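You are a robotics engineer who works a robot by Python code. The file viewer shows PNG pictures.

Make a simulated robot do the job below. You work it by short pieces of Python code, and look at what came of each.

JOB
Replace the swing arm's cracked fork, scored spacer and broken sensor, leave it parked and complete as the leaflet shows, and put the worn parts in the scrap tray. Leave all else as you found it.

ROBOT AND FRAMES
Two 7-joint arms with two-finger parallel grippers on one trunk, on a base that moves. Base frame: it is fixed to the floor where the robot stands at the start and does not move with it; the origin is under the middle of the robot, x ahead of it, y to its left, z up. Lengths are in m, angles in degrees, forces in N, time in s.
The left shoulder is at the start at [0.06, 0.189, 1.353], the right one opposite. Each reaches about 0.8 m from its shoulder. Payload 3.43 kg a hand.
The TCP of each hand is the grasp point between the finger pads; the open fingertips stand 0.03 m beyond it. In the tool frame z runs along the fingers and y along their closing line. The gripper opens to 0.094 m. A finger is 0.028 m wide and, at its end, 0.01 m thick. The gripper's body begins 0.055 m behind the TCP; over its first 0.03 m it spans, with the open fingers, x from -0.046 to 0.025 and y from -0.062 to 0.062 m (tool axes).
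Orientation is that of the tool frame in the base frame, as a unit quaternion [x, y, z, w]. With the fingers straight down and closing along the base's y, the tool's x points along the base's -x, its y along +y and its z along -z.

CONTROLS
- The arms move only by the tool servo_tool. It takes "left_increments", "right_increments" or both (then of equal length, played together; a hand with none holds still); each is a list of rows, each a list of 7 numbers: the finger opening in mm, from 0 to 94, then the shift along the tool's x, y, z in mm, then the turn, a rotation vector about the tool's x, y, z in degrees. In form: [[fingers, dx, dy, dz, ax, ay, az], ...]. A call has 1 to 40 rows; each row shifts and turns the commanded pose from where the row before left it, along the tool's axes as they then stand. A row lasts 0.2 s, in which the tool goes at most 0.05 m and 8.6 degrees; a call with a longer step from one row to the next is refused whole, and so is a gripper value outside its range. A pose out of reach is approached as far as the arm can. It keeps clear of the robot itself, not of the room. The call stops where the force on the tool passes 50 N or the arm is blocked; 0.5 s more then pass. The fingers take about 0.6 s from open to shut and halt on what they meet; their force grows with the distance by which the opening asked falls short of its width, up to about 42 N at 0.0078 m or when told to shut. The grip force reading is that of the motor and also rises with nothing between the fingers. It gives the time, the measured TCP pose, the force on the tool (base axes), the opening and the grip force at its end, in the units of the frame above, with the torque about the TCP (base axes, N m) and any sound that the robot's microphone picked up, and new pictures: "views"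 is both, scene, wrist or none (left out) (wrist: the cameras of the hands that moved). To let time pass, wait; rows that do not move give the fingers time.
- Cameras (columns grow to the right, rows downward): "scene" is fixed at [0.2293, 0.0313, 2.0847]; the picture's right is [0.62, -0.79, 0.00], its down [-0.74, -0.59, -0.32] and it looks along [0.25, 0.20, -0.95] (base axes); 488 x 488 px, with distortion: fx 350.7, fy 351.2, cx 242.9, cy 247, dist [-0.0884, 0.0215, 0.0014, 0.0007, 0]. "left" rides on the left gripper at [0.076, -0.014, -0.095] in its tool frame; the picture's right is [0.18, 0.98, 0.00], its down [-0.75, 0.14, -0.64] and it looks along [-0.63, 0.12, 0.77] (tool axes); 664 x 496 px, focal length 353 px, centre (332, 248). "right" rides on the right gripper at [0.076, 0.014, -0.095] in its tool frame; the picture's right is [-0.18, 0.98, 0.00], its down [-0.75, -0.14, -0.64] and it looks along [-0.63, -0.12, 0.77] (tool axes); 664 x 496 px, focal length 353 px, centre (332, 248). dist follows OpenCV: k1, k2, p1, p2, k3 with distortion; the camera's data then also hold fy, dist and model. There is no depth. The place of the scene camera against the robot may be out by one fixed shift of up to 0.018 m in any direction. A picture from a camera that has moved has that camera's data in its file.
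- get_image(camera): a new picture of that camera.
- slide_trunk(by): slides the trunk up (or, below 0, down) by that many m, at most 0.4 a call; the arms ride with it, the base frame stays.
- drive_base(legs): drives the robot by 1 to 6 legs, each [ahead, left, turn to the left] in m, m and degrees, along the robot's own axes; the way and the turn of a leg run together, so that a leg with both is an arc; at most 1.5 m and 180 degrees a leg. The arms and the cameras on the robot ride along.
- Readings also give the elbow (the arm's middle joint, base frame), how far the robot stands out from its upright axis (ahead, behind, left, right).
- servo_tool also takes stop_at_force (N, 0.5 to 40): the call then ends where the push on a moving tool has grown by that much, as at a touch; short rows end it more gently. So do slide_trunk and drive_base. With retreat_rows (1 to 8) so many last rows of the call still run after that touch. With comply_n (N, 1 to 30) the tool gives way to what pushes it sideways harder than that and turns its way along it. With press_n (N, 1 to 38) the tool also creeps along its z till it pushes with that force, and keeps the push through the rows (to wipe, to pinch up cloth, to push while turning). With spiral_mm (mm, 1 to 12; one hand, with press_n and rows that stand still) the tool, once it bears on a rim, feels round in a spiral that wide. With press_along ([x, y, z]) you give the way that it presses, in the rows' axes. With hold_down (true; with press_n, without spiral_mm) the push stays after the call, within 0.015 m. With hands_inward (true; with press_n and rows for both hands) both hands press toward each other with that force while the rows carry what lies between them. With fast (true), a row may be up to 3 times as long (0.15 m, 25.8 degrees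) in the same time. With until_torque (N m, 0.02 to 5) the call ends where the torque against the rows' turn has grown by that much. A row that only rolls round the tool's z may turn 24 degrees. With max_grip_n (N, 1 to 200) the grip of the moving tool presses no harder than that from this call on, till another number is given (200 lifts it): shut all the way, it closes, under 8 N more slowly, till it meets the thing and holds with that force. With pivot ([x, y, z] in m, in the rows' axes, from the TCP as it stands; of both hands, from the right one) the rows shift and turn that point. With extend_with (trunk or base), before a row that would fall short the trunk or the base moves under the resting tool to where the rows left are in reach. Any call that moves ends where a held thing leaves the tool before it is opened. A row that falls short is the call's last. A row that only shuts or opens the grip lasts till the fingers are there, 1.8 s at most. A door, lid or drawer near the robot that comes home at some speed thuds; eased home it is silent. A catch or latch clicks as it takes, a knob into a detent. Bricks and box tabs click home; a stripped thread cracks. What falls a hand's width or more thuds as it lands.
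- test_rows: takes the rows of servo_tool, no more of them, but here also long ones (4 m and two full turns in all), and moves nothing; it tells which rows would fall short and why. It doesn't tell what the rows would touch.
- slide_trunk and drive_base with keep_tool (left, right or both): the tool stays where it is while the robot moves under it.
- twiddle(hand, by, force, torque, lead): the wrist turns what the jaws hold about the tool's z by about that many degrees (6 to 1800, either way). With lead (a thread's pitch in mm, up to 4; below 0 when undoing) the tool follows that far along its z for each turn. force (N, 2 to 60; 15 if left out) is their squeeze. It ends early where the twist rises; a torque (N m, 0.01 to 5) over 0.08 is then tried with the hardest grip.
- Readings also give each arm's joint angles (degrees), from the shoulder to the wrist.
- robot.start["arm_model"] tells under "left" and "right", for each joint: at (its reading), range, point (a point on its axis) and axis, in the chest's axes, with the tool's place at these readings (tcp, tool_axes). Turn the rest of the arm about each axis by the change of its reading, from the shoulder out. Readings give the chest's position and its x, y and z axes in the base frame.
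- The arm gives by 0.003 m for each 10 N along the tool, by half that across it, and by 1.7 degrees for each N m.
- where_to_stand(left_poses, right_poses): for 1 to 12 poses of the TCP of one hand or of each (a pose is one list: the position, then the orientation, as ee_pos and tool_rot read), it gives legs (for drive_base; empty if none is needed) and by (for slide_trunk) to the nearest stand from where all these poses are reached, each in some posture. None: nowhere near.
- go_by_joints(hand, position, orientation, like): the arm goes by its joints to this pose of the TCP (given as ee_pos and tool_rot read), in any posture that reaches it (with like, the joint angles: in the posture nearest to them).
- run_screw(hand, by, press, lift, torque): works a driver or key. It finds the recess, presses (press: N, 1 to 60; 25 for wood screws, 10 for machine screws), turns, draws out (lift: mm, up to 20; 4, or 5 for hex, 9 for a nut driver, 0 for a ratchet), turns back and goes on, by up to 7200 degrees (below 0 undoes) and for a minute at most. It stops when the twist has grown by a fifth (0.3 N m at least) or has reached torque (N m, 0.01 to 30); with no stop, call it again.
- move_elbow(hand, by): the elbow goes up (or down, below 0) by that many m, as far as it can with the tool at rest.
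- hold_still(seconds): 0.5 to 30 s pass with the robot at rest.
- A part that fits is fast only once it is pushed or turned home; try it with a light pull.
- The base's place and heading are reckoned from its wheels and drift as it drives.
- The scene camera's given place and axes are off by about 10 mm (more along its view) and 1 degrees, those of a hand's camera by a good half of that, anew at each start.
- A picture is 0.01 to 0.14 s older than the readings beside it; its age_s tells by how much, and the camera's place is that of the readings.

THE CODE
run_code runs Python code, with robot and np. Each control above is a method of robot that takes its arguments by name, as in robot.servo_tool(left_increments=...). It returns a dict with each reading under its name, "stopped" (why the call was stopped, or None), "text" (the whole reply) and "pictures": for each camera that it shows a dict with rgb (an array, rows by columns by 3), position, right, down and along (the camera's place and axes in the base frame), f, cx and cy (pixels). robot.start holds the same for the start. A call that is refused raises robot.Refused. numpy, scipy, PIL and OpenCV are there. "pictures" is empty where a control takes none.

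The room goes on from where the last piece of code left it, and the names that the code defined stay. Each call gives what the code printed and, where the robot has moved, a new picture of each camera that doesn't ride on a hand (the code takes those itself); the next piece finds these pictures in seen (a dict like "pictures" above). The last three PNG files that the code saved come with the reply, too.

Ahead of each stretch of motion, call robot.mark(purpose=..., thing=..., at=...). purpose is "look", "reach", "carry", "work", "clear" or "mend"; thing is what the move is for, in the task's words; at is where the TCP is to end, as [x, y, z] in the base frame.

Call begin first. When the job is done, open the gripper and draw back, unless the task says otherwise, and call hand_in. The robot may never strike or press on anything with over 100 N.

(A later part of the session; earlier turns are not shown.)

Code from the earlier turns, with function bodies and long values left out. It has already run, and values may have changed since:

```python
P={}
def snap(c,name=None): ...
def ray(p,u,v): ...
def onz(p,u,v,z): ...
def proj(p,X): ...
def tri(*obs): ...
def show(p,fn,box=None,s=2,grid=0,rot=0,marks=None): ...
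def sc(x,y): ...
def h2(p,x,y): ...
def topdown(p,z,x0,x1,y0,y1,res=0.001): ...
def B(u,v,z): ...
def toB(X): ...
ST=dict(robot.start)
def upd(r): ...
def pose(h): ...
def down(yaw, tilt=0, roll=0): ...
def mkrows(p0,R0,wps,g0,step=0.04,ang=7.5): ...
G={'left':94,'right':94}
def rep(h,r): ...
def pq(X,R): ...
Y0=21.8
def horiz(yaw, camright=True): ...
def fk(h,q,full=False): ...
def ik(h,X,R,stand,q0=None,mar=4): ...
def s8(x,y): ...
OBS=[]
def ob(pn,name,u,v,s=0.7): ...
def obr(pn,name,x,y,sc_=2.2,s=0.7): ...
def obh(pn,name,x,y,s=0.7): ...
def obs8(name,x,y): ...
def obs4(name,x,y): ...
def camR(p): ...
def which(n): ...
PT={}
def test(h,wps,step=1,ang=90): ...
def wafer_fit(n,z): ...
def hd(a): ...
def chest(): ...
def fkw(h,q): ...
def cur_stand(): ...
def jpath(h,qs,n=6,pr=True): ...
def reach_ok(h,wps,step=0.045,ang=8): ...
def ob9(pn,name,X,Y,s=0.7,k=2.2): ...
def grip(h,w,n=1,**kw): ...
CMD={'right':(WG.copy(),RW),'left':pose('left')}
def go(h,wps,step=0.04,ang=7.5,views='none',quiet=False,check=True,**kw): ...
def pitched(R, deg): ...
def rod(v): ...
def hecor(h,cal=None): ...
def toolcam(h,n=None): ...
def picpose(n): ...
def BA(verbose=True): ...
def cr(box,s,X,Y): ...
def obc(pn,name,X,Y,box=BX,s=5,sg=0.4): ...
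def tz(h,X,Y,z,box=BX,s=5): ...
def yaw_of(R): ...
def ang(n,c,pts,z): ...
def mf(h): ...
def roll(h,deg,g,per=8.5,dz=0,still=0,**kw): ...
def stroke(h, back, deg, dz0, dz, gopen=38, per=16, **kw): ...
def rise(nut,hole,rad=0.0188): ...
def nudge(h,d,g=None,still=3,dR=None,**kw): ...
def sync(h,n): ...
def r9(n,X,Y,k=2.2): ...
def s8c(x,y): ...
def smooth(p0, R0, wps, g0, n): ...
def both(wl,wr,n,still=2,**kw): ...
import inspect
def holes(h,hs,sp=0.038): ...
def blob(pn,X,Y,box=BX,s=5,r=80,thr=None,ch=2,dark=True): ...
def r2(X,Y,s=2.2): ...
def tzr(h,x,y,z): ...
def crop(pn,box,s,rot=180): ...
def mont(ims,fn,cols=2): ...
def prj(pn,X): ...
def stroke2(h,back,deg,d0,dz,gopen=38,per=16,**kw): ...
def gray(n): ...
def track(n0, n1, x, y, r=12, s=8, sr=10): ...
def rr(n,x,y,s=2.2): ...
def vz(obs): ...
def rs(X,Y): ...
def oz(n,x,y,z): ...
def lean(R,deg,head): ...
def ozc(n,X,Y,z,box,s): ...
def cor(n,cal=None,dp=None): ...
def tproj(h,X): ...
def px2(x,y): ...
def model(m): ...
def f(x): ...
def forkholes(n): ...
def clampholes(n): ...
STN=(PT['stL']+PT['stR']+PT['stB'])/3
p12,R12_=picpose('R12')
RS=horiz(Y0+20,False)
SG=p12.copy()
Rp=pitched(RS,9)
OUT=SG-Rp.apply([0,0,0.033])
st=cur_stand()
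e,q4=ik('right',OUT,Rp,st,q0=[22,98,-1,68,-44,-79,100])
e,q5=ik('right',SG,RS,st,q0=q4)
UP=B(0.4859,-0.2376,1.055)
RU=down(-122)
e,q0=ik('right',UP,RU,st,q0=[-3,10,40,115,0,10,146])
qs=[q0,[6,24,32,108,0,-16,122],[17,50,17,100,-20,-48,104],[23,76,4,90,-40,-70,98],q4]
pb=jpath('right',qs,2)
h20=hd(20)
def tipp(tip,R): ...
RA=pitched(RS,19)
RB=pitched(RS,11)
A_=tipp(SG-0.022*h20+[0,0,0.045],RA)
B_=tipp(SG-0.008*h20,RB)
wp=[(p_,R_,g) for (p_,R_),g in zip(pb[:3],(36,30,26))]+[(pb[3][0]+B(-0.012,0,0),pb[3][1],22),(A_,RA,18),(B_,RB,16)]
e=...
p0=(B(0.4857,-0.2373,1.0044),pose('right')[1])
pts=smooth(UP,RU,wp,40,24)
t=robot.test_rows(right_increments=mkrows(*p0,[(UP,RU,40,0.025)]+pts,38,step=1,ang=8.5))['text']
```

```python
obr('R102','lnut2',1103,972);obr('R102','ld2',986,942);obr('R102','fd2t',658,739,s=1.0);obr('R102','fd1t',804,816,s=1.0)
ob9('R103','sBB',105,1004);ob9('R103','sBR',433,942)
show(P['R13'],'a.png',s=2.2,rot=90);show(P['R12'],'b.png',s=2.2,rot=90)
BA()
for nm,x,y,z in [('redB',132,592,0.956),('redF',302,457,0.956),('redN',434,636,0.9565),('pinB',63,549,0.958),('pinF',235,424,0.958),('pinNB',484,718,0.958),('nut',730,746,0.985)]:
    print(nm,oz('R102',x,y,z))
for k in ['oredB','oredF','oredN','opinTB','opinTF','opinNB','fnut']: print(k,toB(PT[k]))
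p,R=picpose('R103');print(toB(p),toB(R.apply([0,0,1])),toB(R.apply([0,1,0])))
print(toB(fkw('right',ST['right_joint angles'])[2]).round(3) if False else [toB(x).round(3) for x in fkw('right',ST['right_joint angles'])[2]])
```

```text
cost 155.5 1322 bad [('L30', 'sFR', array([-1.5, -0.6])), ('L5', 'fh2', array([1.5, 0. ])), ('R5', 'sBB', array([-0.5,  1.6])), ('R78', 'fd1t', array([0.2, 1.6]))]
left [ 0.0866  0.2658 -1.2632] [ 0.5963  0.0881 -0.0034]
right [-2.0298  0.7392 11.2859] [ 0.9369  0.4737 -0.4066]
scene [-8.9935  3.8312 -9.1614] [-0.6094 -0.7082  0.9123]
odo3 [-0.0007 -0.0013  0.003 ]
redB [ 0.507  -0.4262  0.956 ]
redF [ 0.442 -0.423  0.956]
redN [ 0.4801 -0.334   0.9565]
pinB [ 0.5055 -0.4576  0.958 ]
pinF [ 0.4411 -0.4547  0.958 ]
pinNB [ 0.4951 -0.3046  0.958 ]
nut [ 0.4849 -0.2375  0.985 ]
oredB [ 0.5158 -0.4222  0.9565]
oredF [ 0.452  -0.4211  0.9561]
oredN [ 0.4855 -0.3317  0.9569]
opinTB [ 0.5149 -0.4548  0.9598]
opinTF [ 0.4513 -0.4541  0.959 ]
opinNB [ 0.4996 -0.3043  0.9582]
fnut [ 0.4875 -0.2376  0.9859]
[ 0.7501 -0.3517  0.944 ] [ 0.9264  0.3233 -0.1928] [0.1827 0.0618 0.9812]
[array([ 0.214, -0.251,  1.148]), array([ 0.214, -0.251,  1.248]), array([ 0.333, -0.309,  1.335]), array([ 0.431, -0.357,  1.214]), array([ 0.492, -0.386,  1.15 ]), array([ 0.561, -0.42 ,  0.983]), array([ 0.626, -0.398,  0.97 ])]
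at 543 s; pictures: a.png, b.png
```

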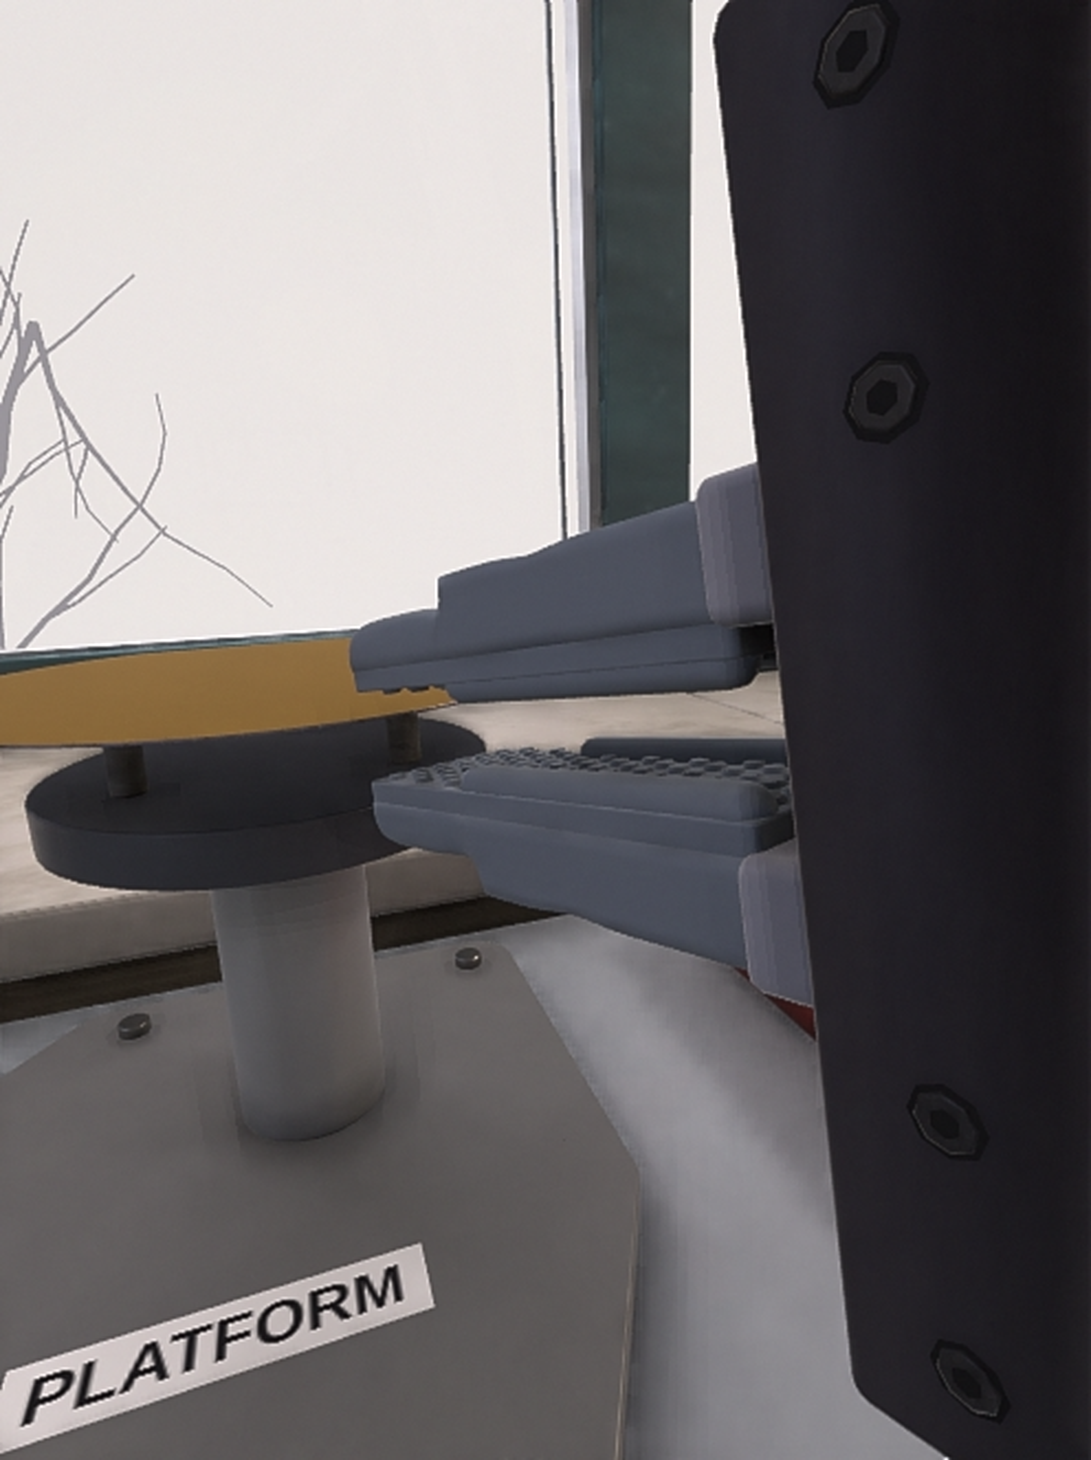

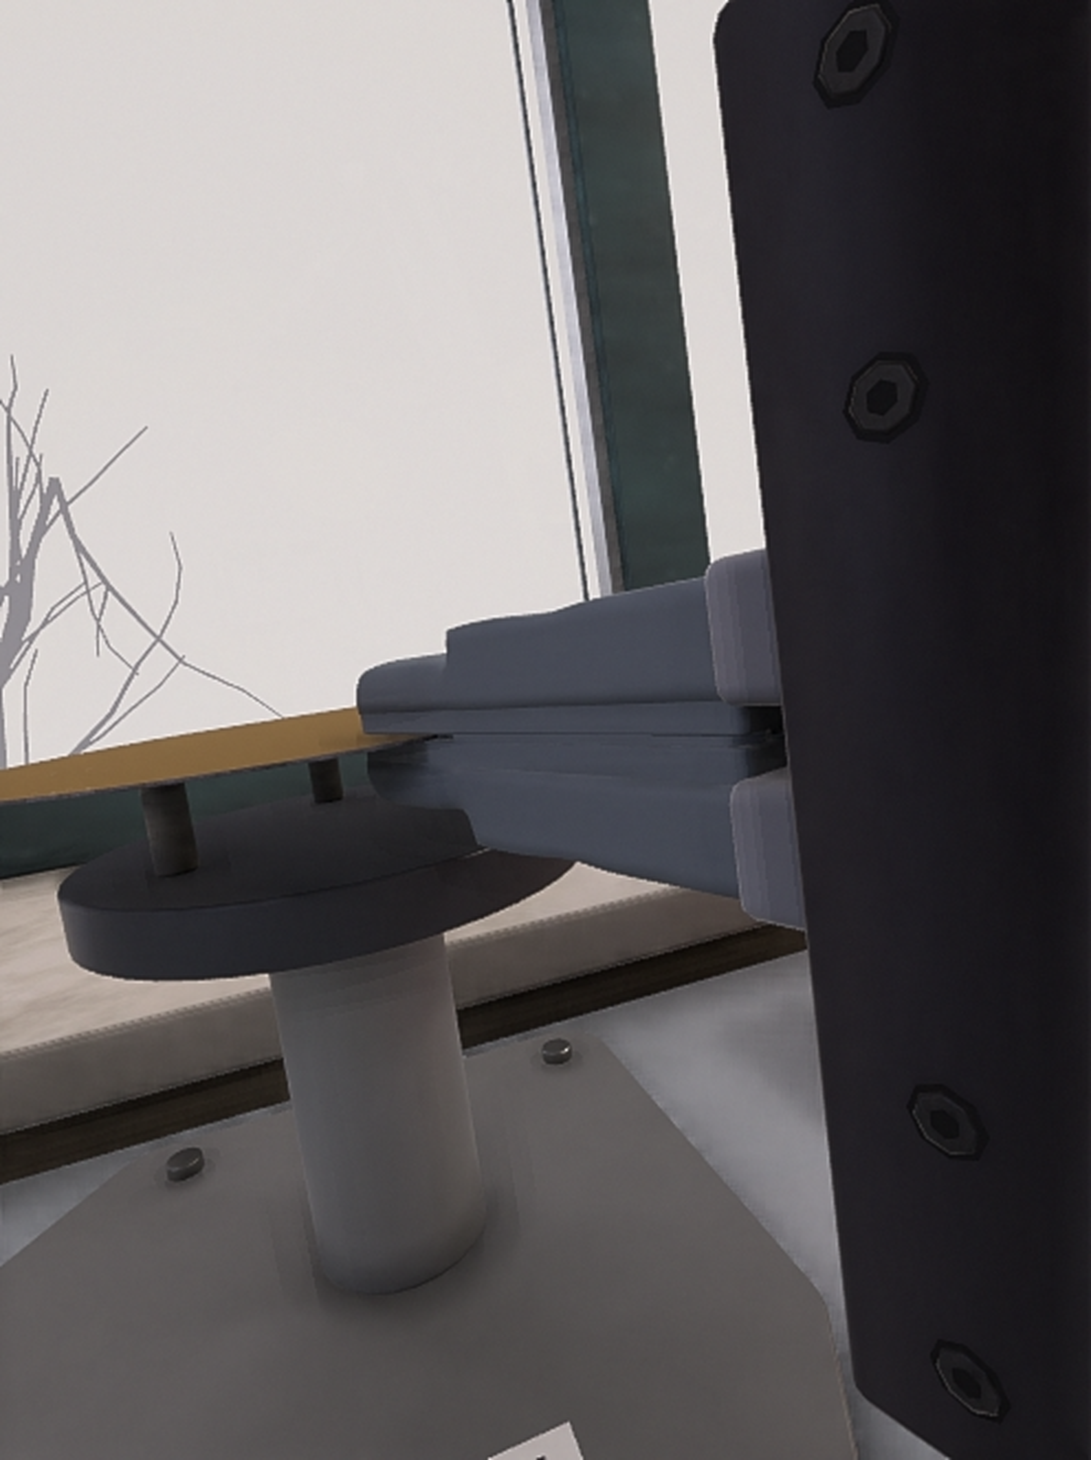

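```python
ob9('R12','sBB',185,1163);ob9('R12','sBR',556,1050);ob9('R13','sBB',134,1025);ob9('R13','sBR',467,957)
ob9('R12','pLb',176,871,1.0);ob9('R13','pLb',127,793,1.0);ob9('R103','pLb',99,787,1.0)
PT['pLb']=PT['stL']-[0,0,0.012]
BA(False)
for n in ['R11','R12','R13','R103']:
    p,R=picpose(n);print(n,toB(p),toB(R.apply([0,0,1])),toB(R.apply([0,1,0])))
SG=picpose('R12')[0].copy();SG[2]=0.9348
sync('right','R103')
RB2=pitched(RS,6)
wp=[(tipp(SG+0.002*h20,RB2),RB2,16,0.008),(SG,RS,16,0.008),(SG,RS,16)]
r=go('right',wp,ang=3,stop_at_force=3)
print(ST['right_joint angles'])
snap('right','R104');show(P['R104'],'b.png',s=2.2,rot=90)
```

```text
R11 [ 0.7882 -0.336   0.9461] [0.9393 0.343  0.0035] [-0.0005 -0.0088  1.    ]
R12 [ 0.7893 -0.3352  0.9362] [ 0.9403  0.3405 -0.0013] [0.0006 0.0021 1.    ]
R13 [ 0.7598 -0.346   0.9394] [ 0.9281  0.3388 -0.1545] [0.1463 0.0497 0.988 ]
R103 [ 0.7501 -0.3517  0.9443] [ 0.9265  0.3232 -0.1927] [0.1826 0.0618 0.9813]
right stop: None | B [ 0.7919 -0.3364  0.9335] F [0.1, 0.6, 0.4] T [0.0, 0.01, -0.03] w 0.0167 gf 0.1
    ["right joints allow a turn about the tool's z of: [60.0, -280.0]", 'stops so far: 1']
    meas-target mm [ 2.5621 -1.2087 -1.3   ] deg [ 0.05 -0.29  0.22]
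[21.9, 77.7, 54.2, 17.9, -46.6, -68.5, 111.2]
at 545 s; pictures: scene, b.png
```

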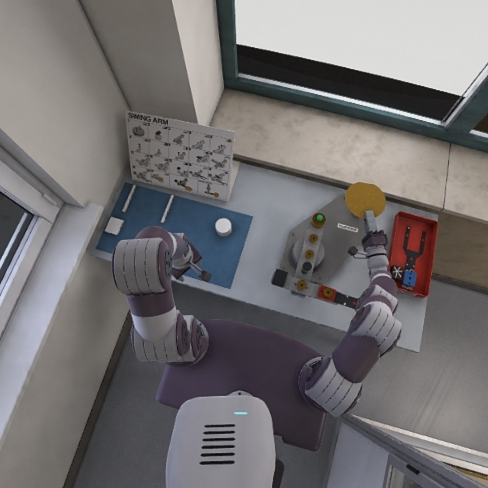

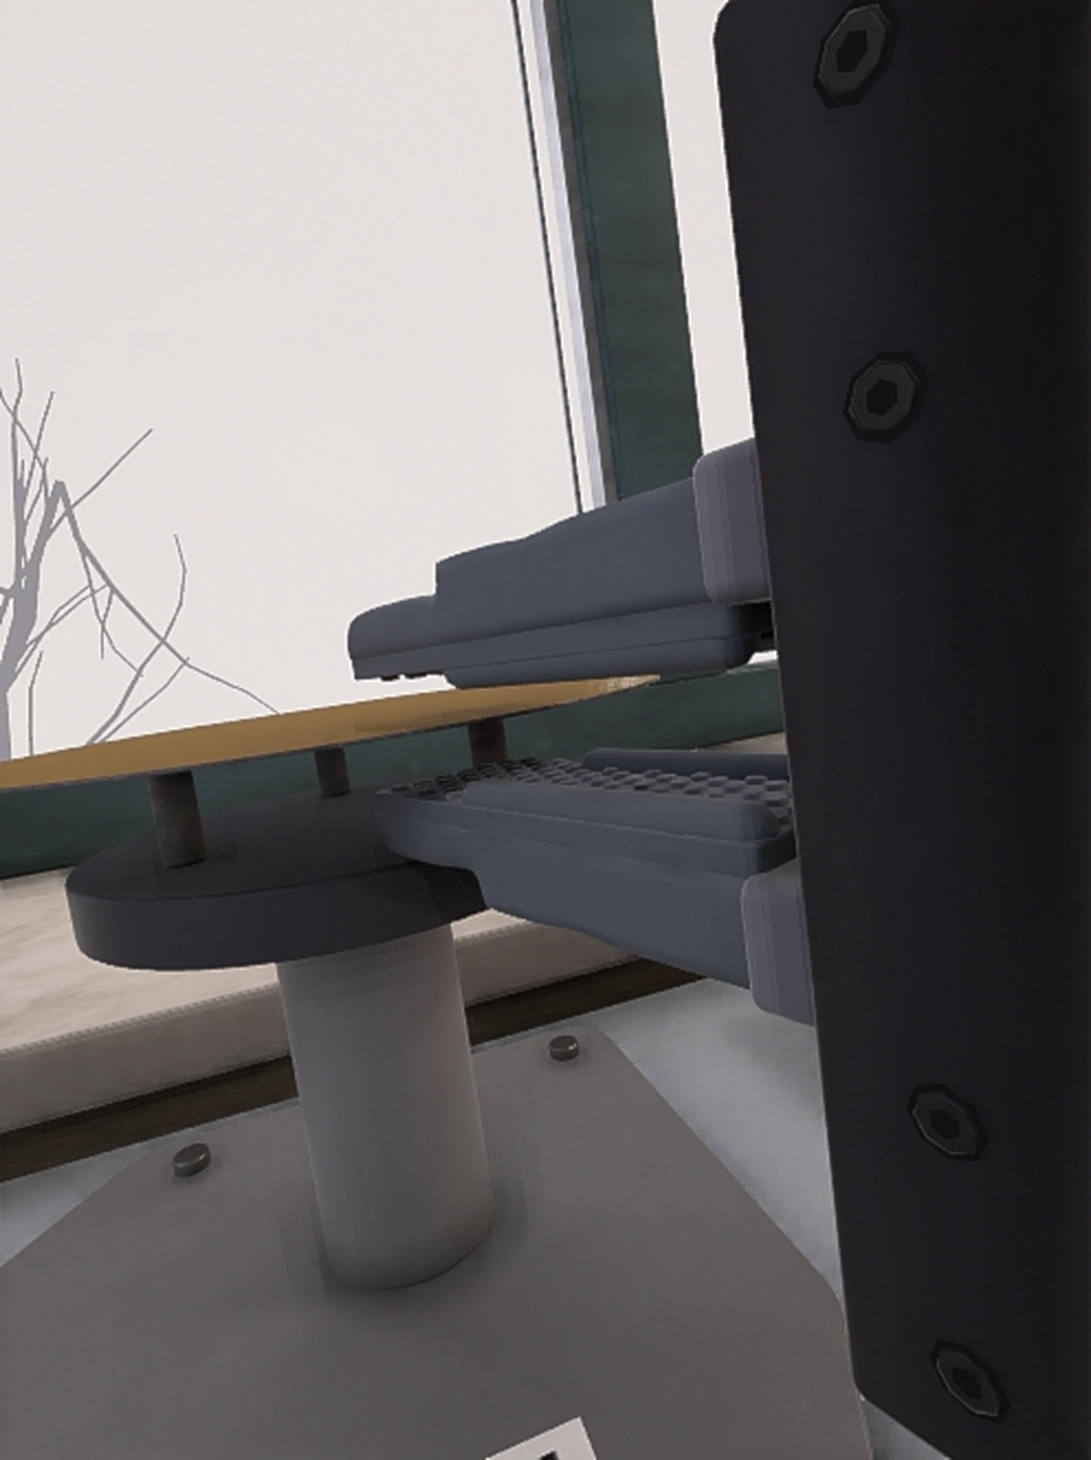

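```python
ob9('R104','sBB',191,1158);ob9('R104','sBR',565,1046);ob9('R104','pLb',183,861,1.0)
ob9('R104','pBb',335,793,1.0);ob9('R12','pBb',328,799,1.0);PT['pBb']=PT['stB']-[0,0,0.012]
BA(False)
for n in ['R12','R104']:
    p,R=picpose(n);print(n,toB(p),toB(R.apply([0,0,1])),toB(R.apply([0,1,0])))
mont([crop(n,(250,0,390,260),5,rot=90) for n in ['R12','R104']],'m2.png',cols=1)
```

```text
R12 [ 0.7891 -0.3355  0.9357] [ 0.9401  0.341  -0.001 ] [0.0004 0.0019 1.    ]
R104 [ 0.7904 -0.3343  0.9336] [0.9373 0.3485 0.0032] [-0.0041  0.0017  1.    ]
at 545 s; pictures: m2.png
```

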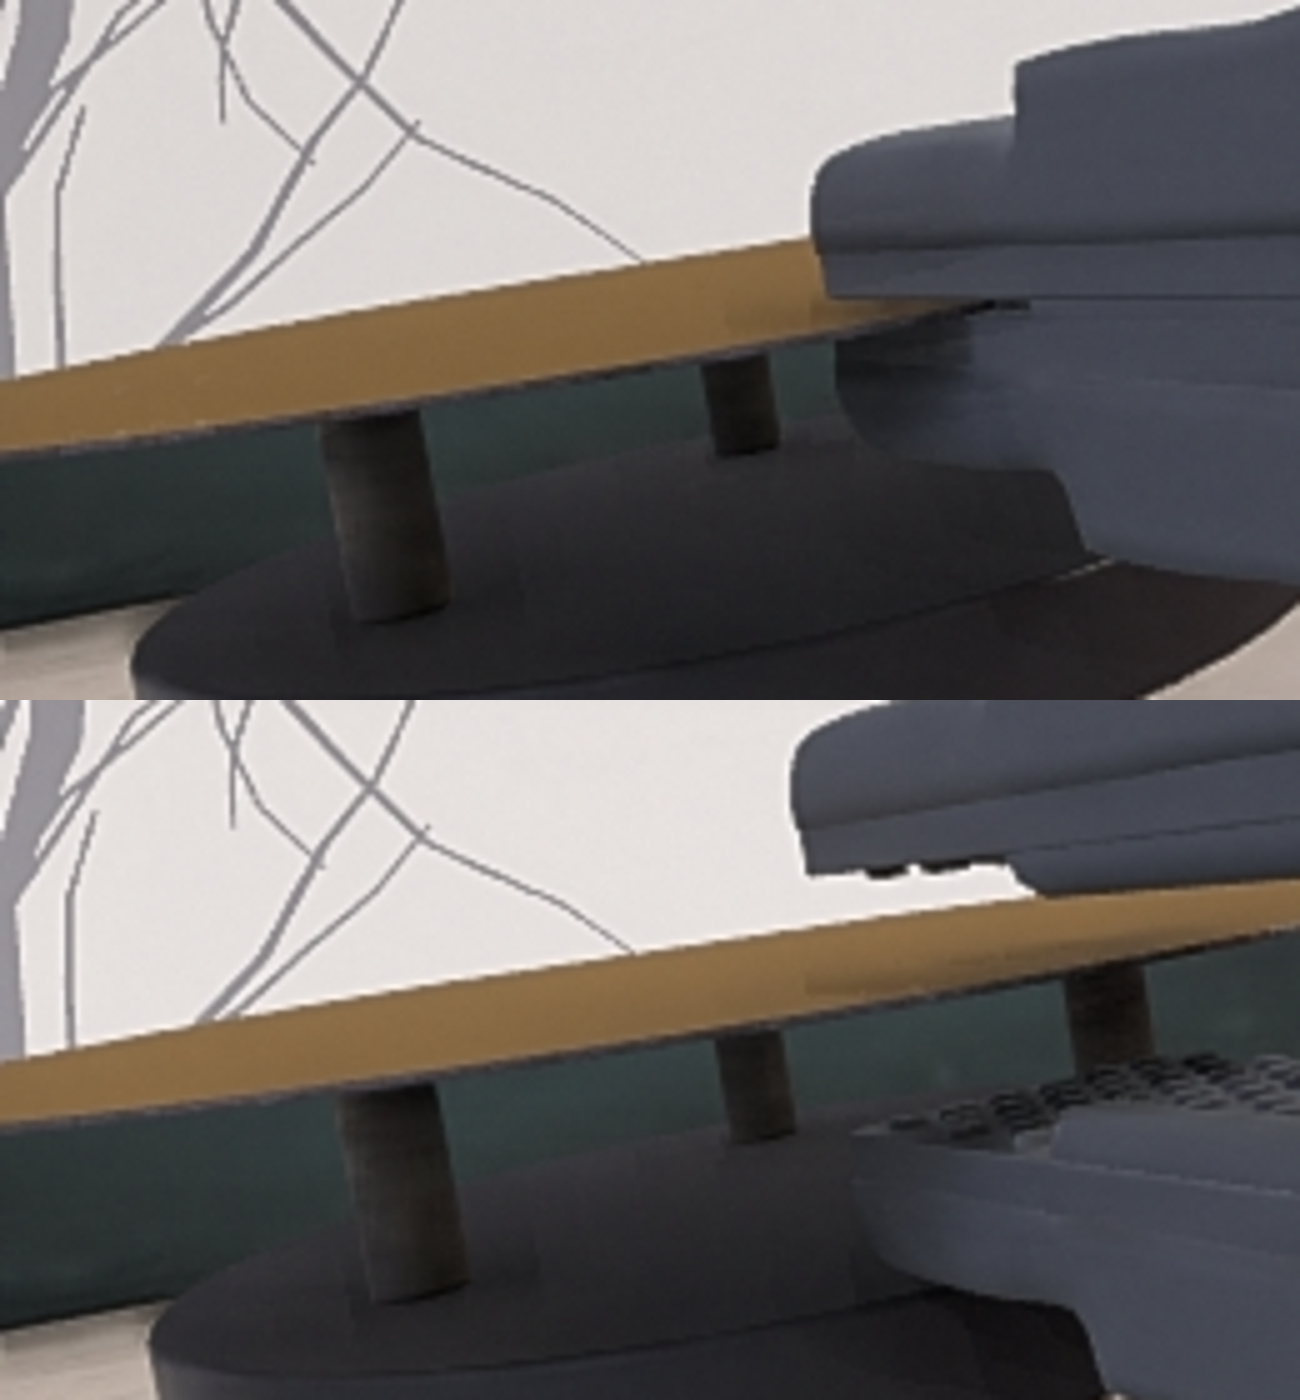

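```python
p,R=picpose('R104');d=R.inv().apply(B(-0.0008,-0.0008,0.0021))*1000
r=upd(robot.servo_tool(right_increments=[[12.,*map(float,d),0,0,0],[8.,0,0,0,0,0,0],[8.,0,0,0,0,0,0]]));G['right']=8
snap('right','R105')
r=grip('right',0,n=1,max_grip_n=20)
snap('right','R106')
mont([crop(n,(250,0,390,260),4,rot=90) for n in ['R12','R105','R106']],'m2.png',cols=1)
show(P['R106'],'b.png',s=2.2,rot=90)
```

```text
right stop: None | B [ 0.7911 -0.3367  0.9334] F [0.4, -0.3, 0.2] T [-0.02, 0.01, 0.01] w 0.0003 gf 4.8
    ["right joints allow a turn about the tool's z of: [60.0, -280.0]", 'stops so far: 1']
at 552 s; pictures: scene, m2.png, b.png
```

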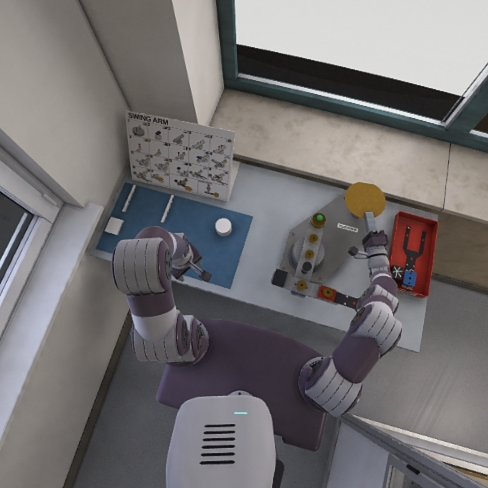

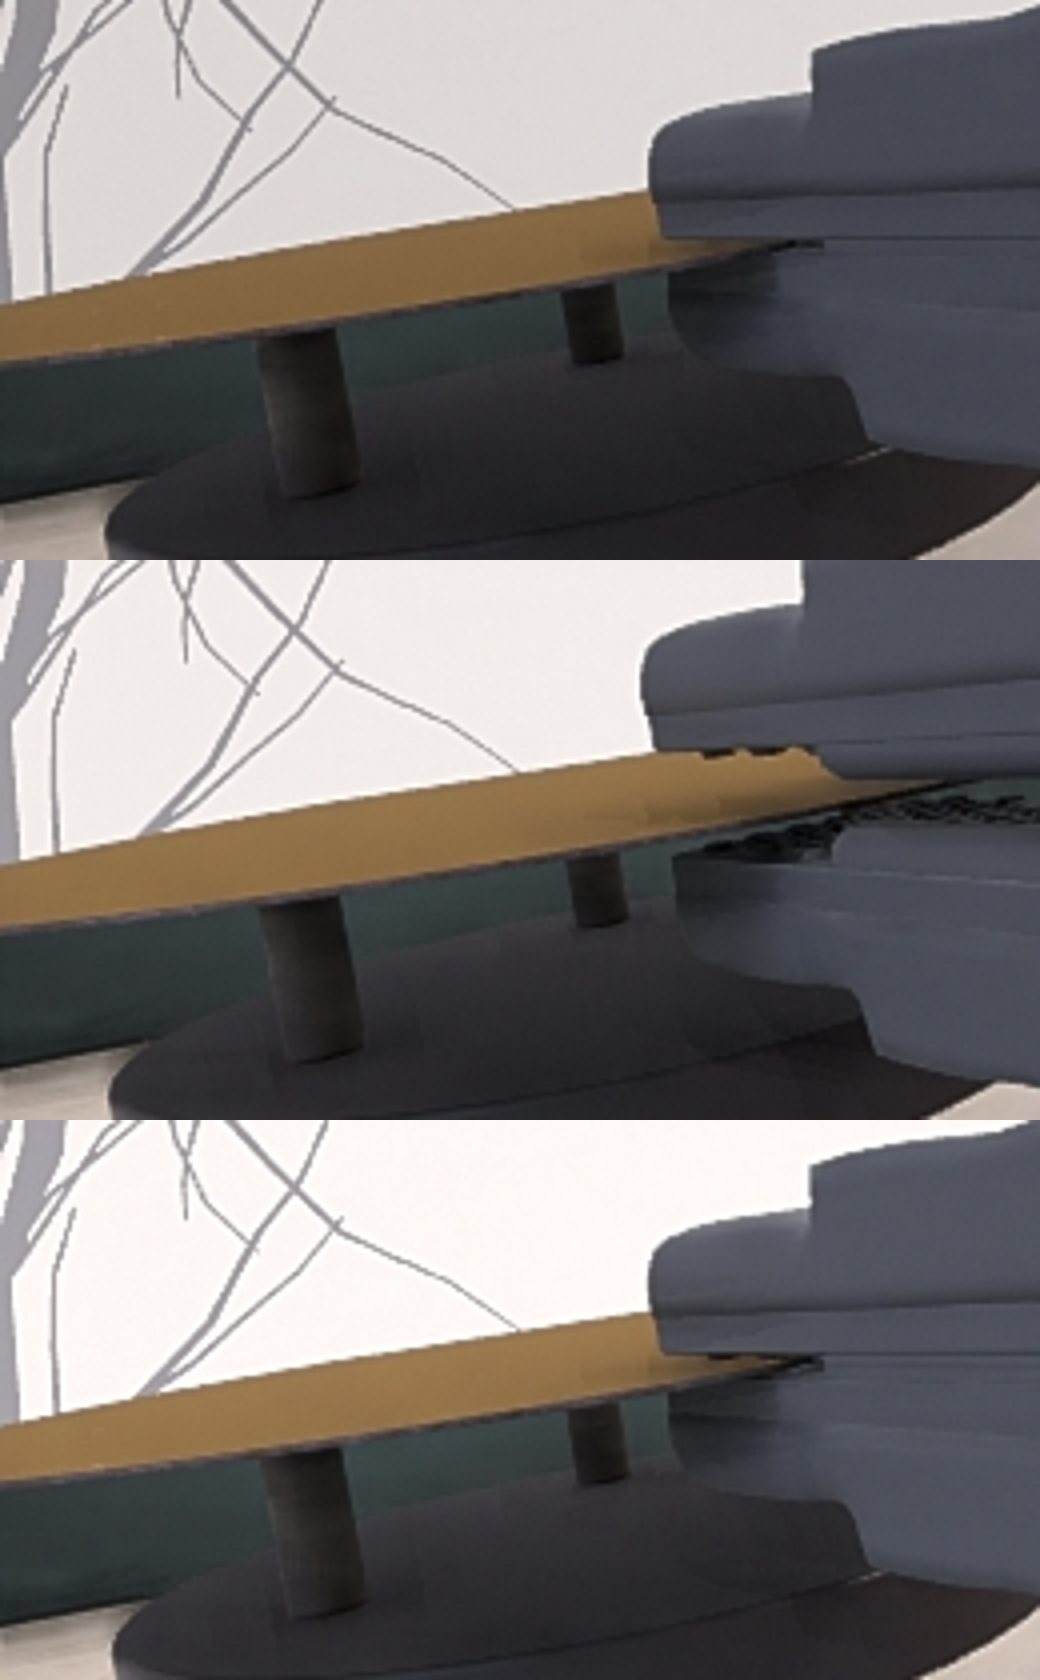

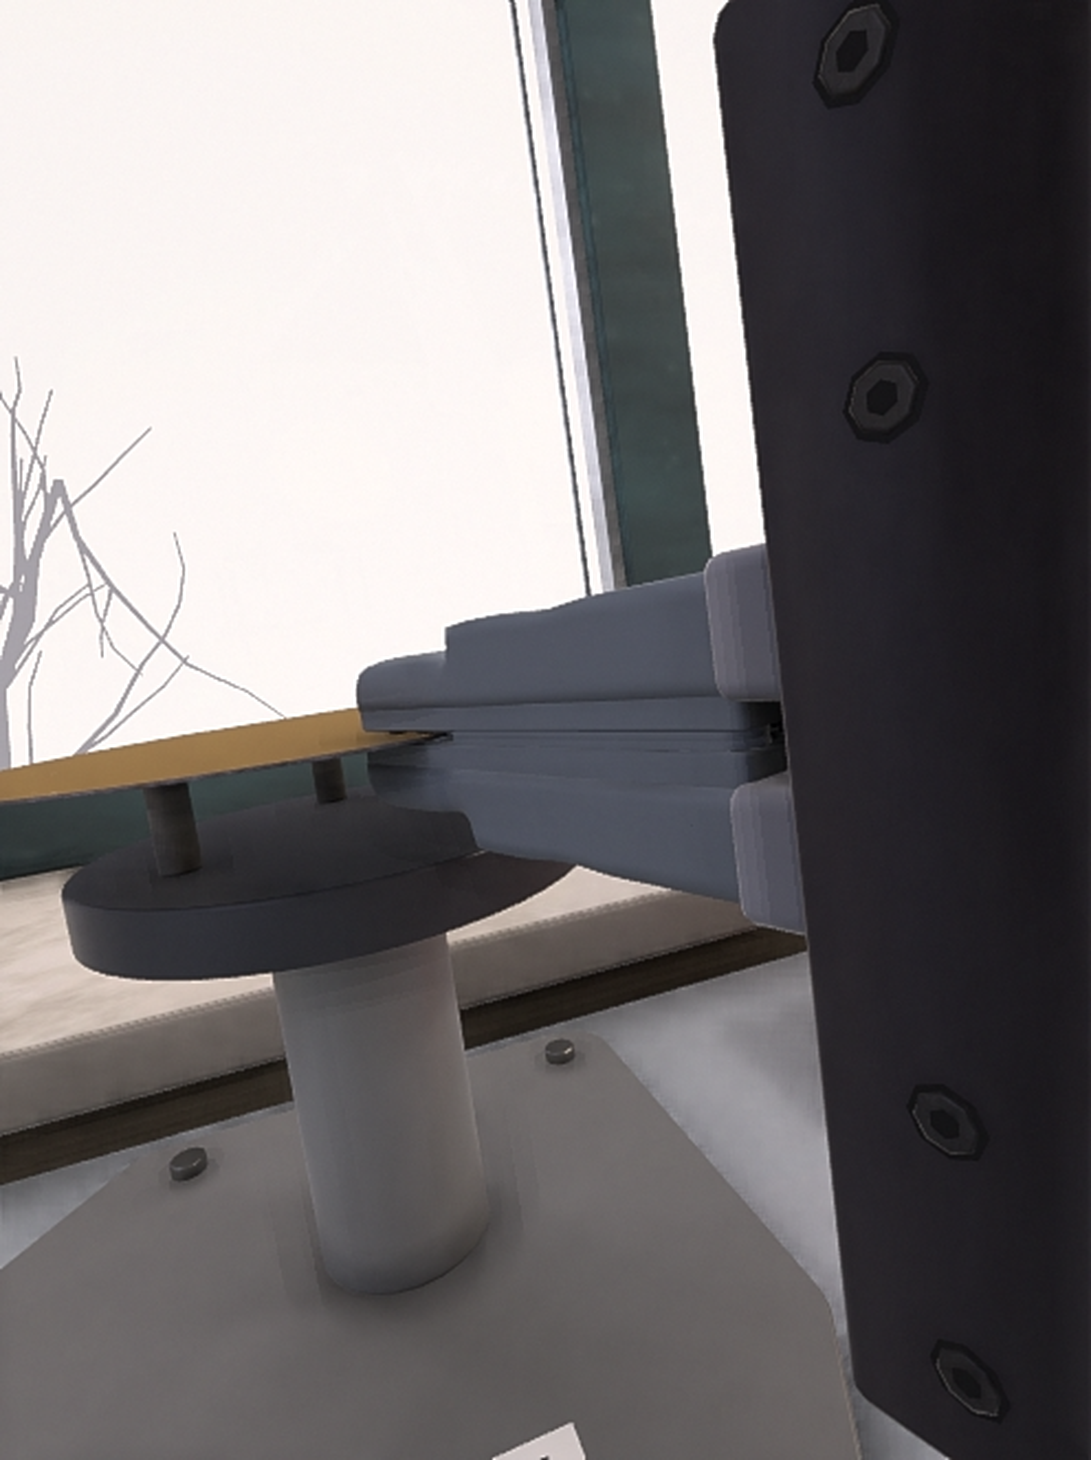

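```python
r=upd(robot.servo_tool(right_increments=[[0.,0,0,0,0,0,0]]*3,max_grip_n=20));rep('right',r)
snap('right','R107')
mont([crop(n,(290,120,370,260),8,rot=90) for n in ['R12','R107']],'m2.png',cols=1)
```

```text
right stop: None | B [ 0.7911 -0.3368  0.9334] F [0.3, -0.2, 0.3] T [0.01, 0.02, 0.0] w 0.0003 gf 4.2
    ["right joints allow a turn about the tool's z of: [60.0, -280.0]", 'stops so far: 1']
at 552 s; pictures: scene, m2.png
```

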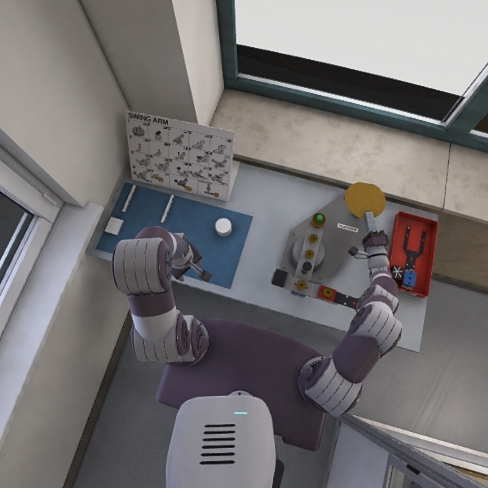

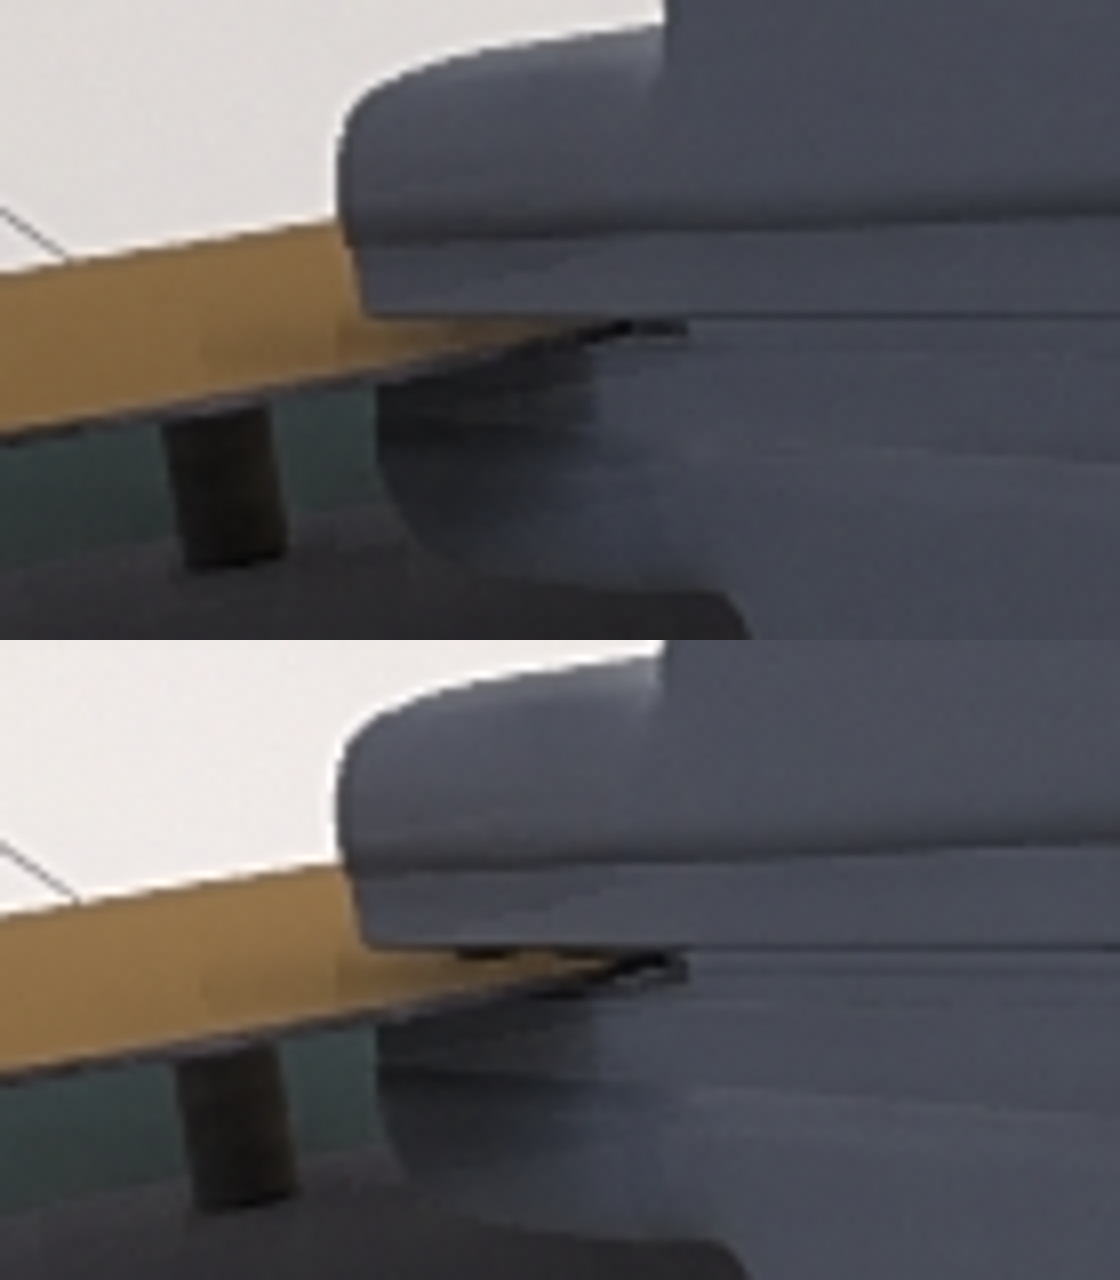

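```python
r=upd(robot.servo_tool(right_increments=[[0.,0,0,0,0,0,0]],max_grip_n=25));rep('right',r)
snap('right','R108')
mont([crop(n,(290,120,370,260),6,rot=90) for n in ['R9','R10','R12','R108']],'m2.png',cols=2)
```

```text
right stop: None | B [ 0.7911 -0.3368  0.9334] F [0.4, 0.6, 0.1] T [0.0, 0.06, -0.02] w 0.0003 gf 4.0
    ["right joints allow a turn about the tool's z of: [60.0, -280.0]", 'stops so far: 1']
at 553 s; pictures: scene, m2.png
```

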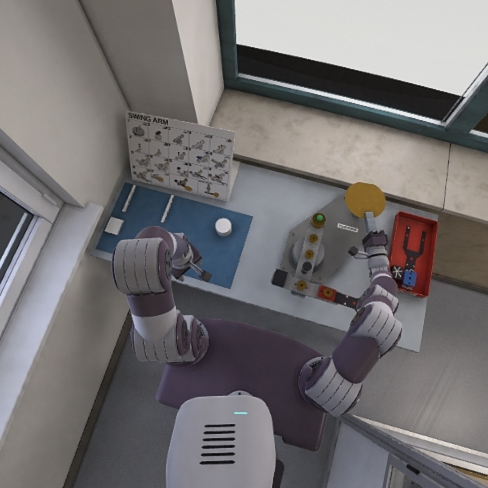

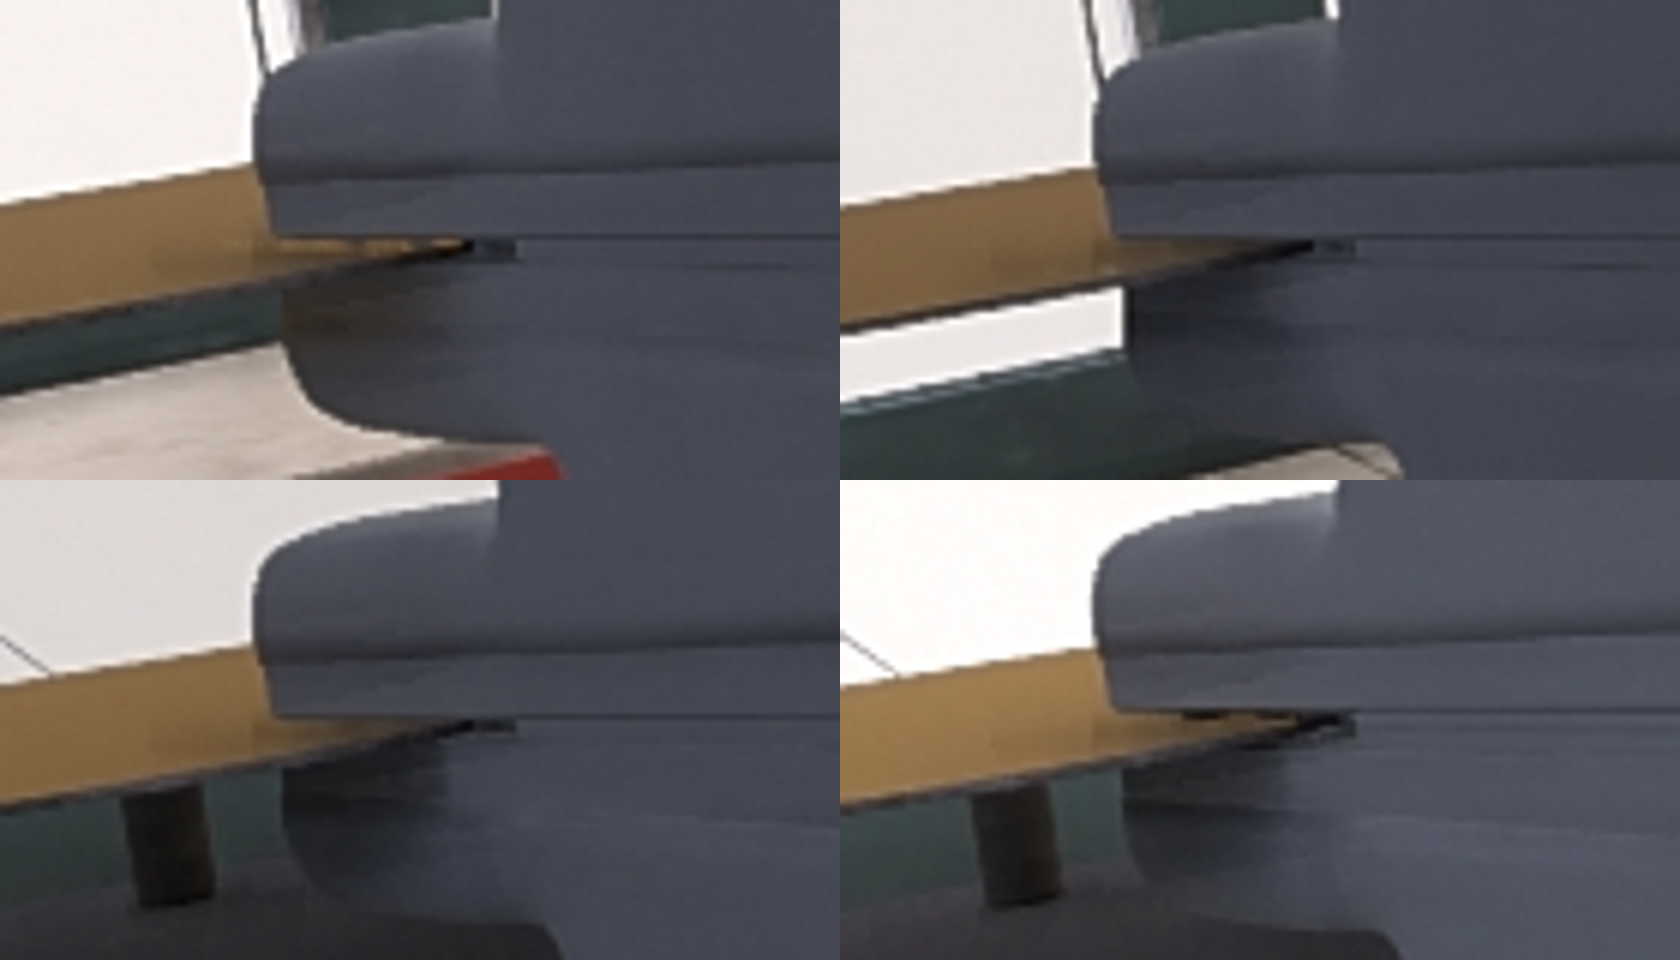

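```python
import inspect
print(CMD['right'], G)
snap('right','R109')
show(P['R109'],'a.png',s=2.2,rot=90)
show(P['R11'],'b.png',s=2.2,rot=90)
show(P['R10'],'c.png',s=2.2,rot=90)
```

```text
(array([ 0.8574, -0.0181,  0.9348]), Rotation.from_matrix(array([[-0.6665,  0.    ,  0.7455],
                            [ 0.7455, -0.    ,  0.6665],
                            [ 0.    ,  1.    ,  0.    ]]))) {'left': 60, 'right': 0}
at 553 s; pictures: a.png, b.png, c.png
```

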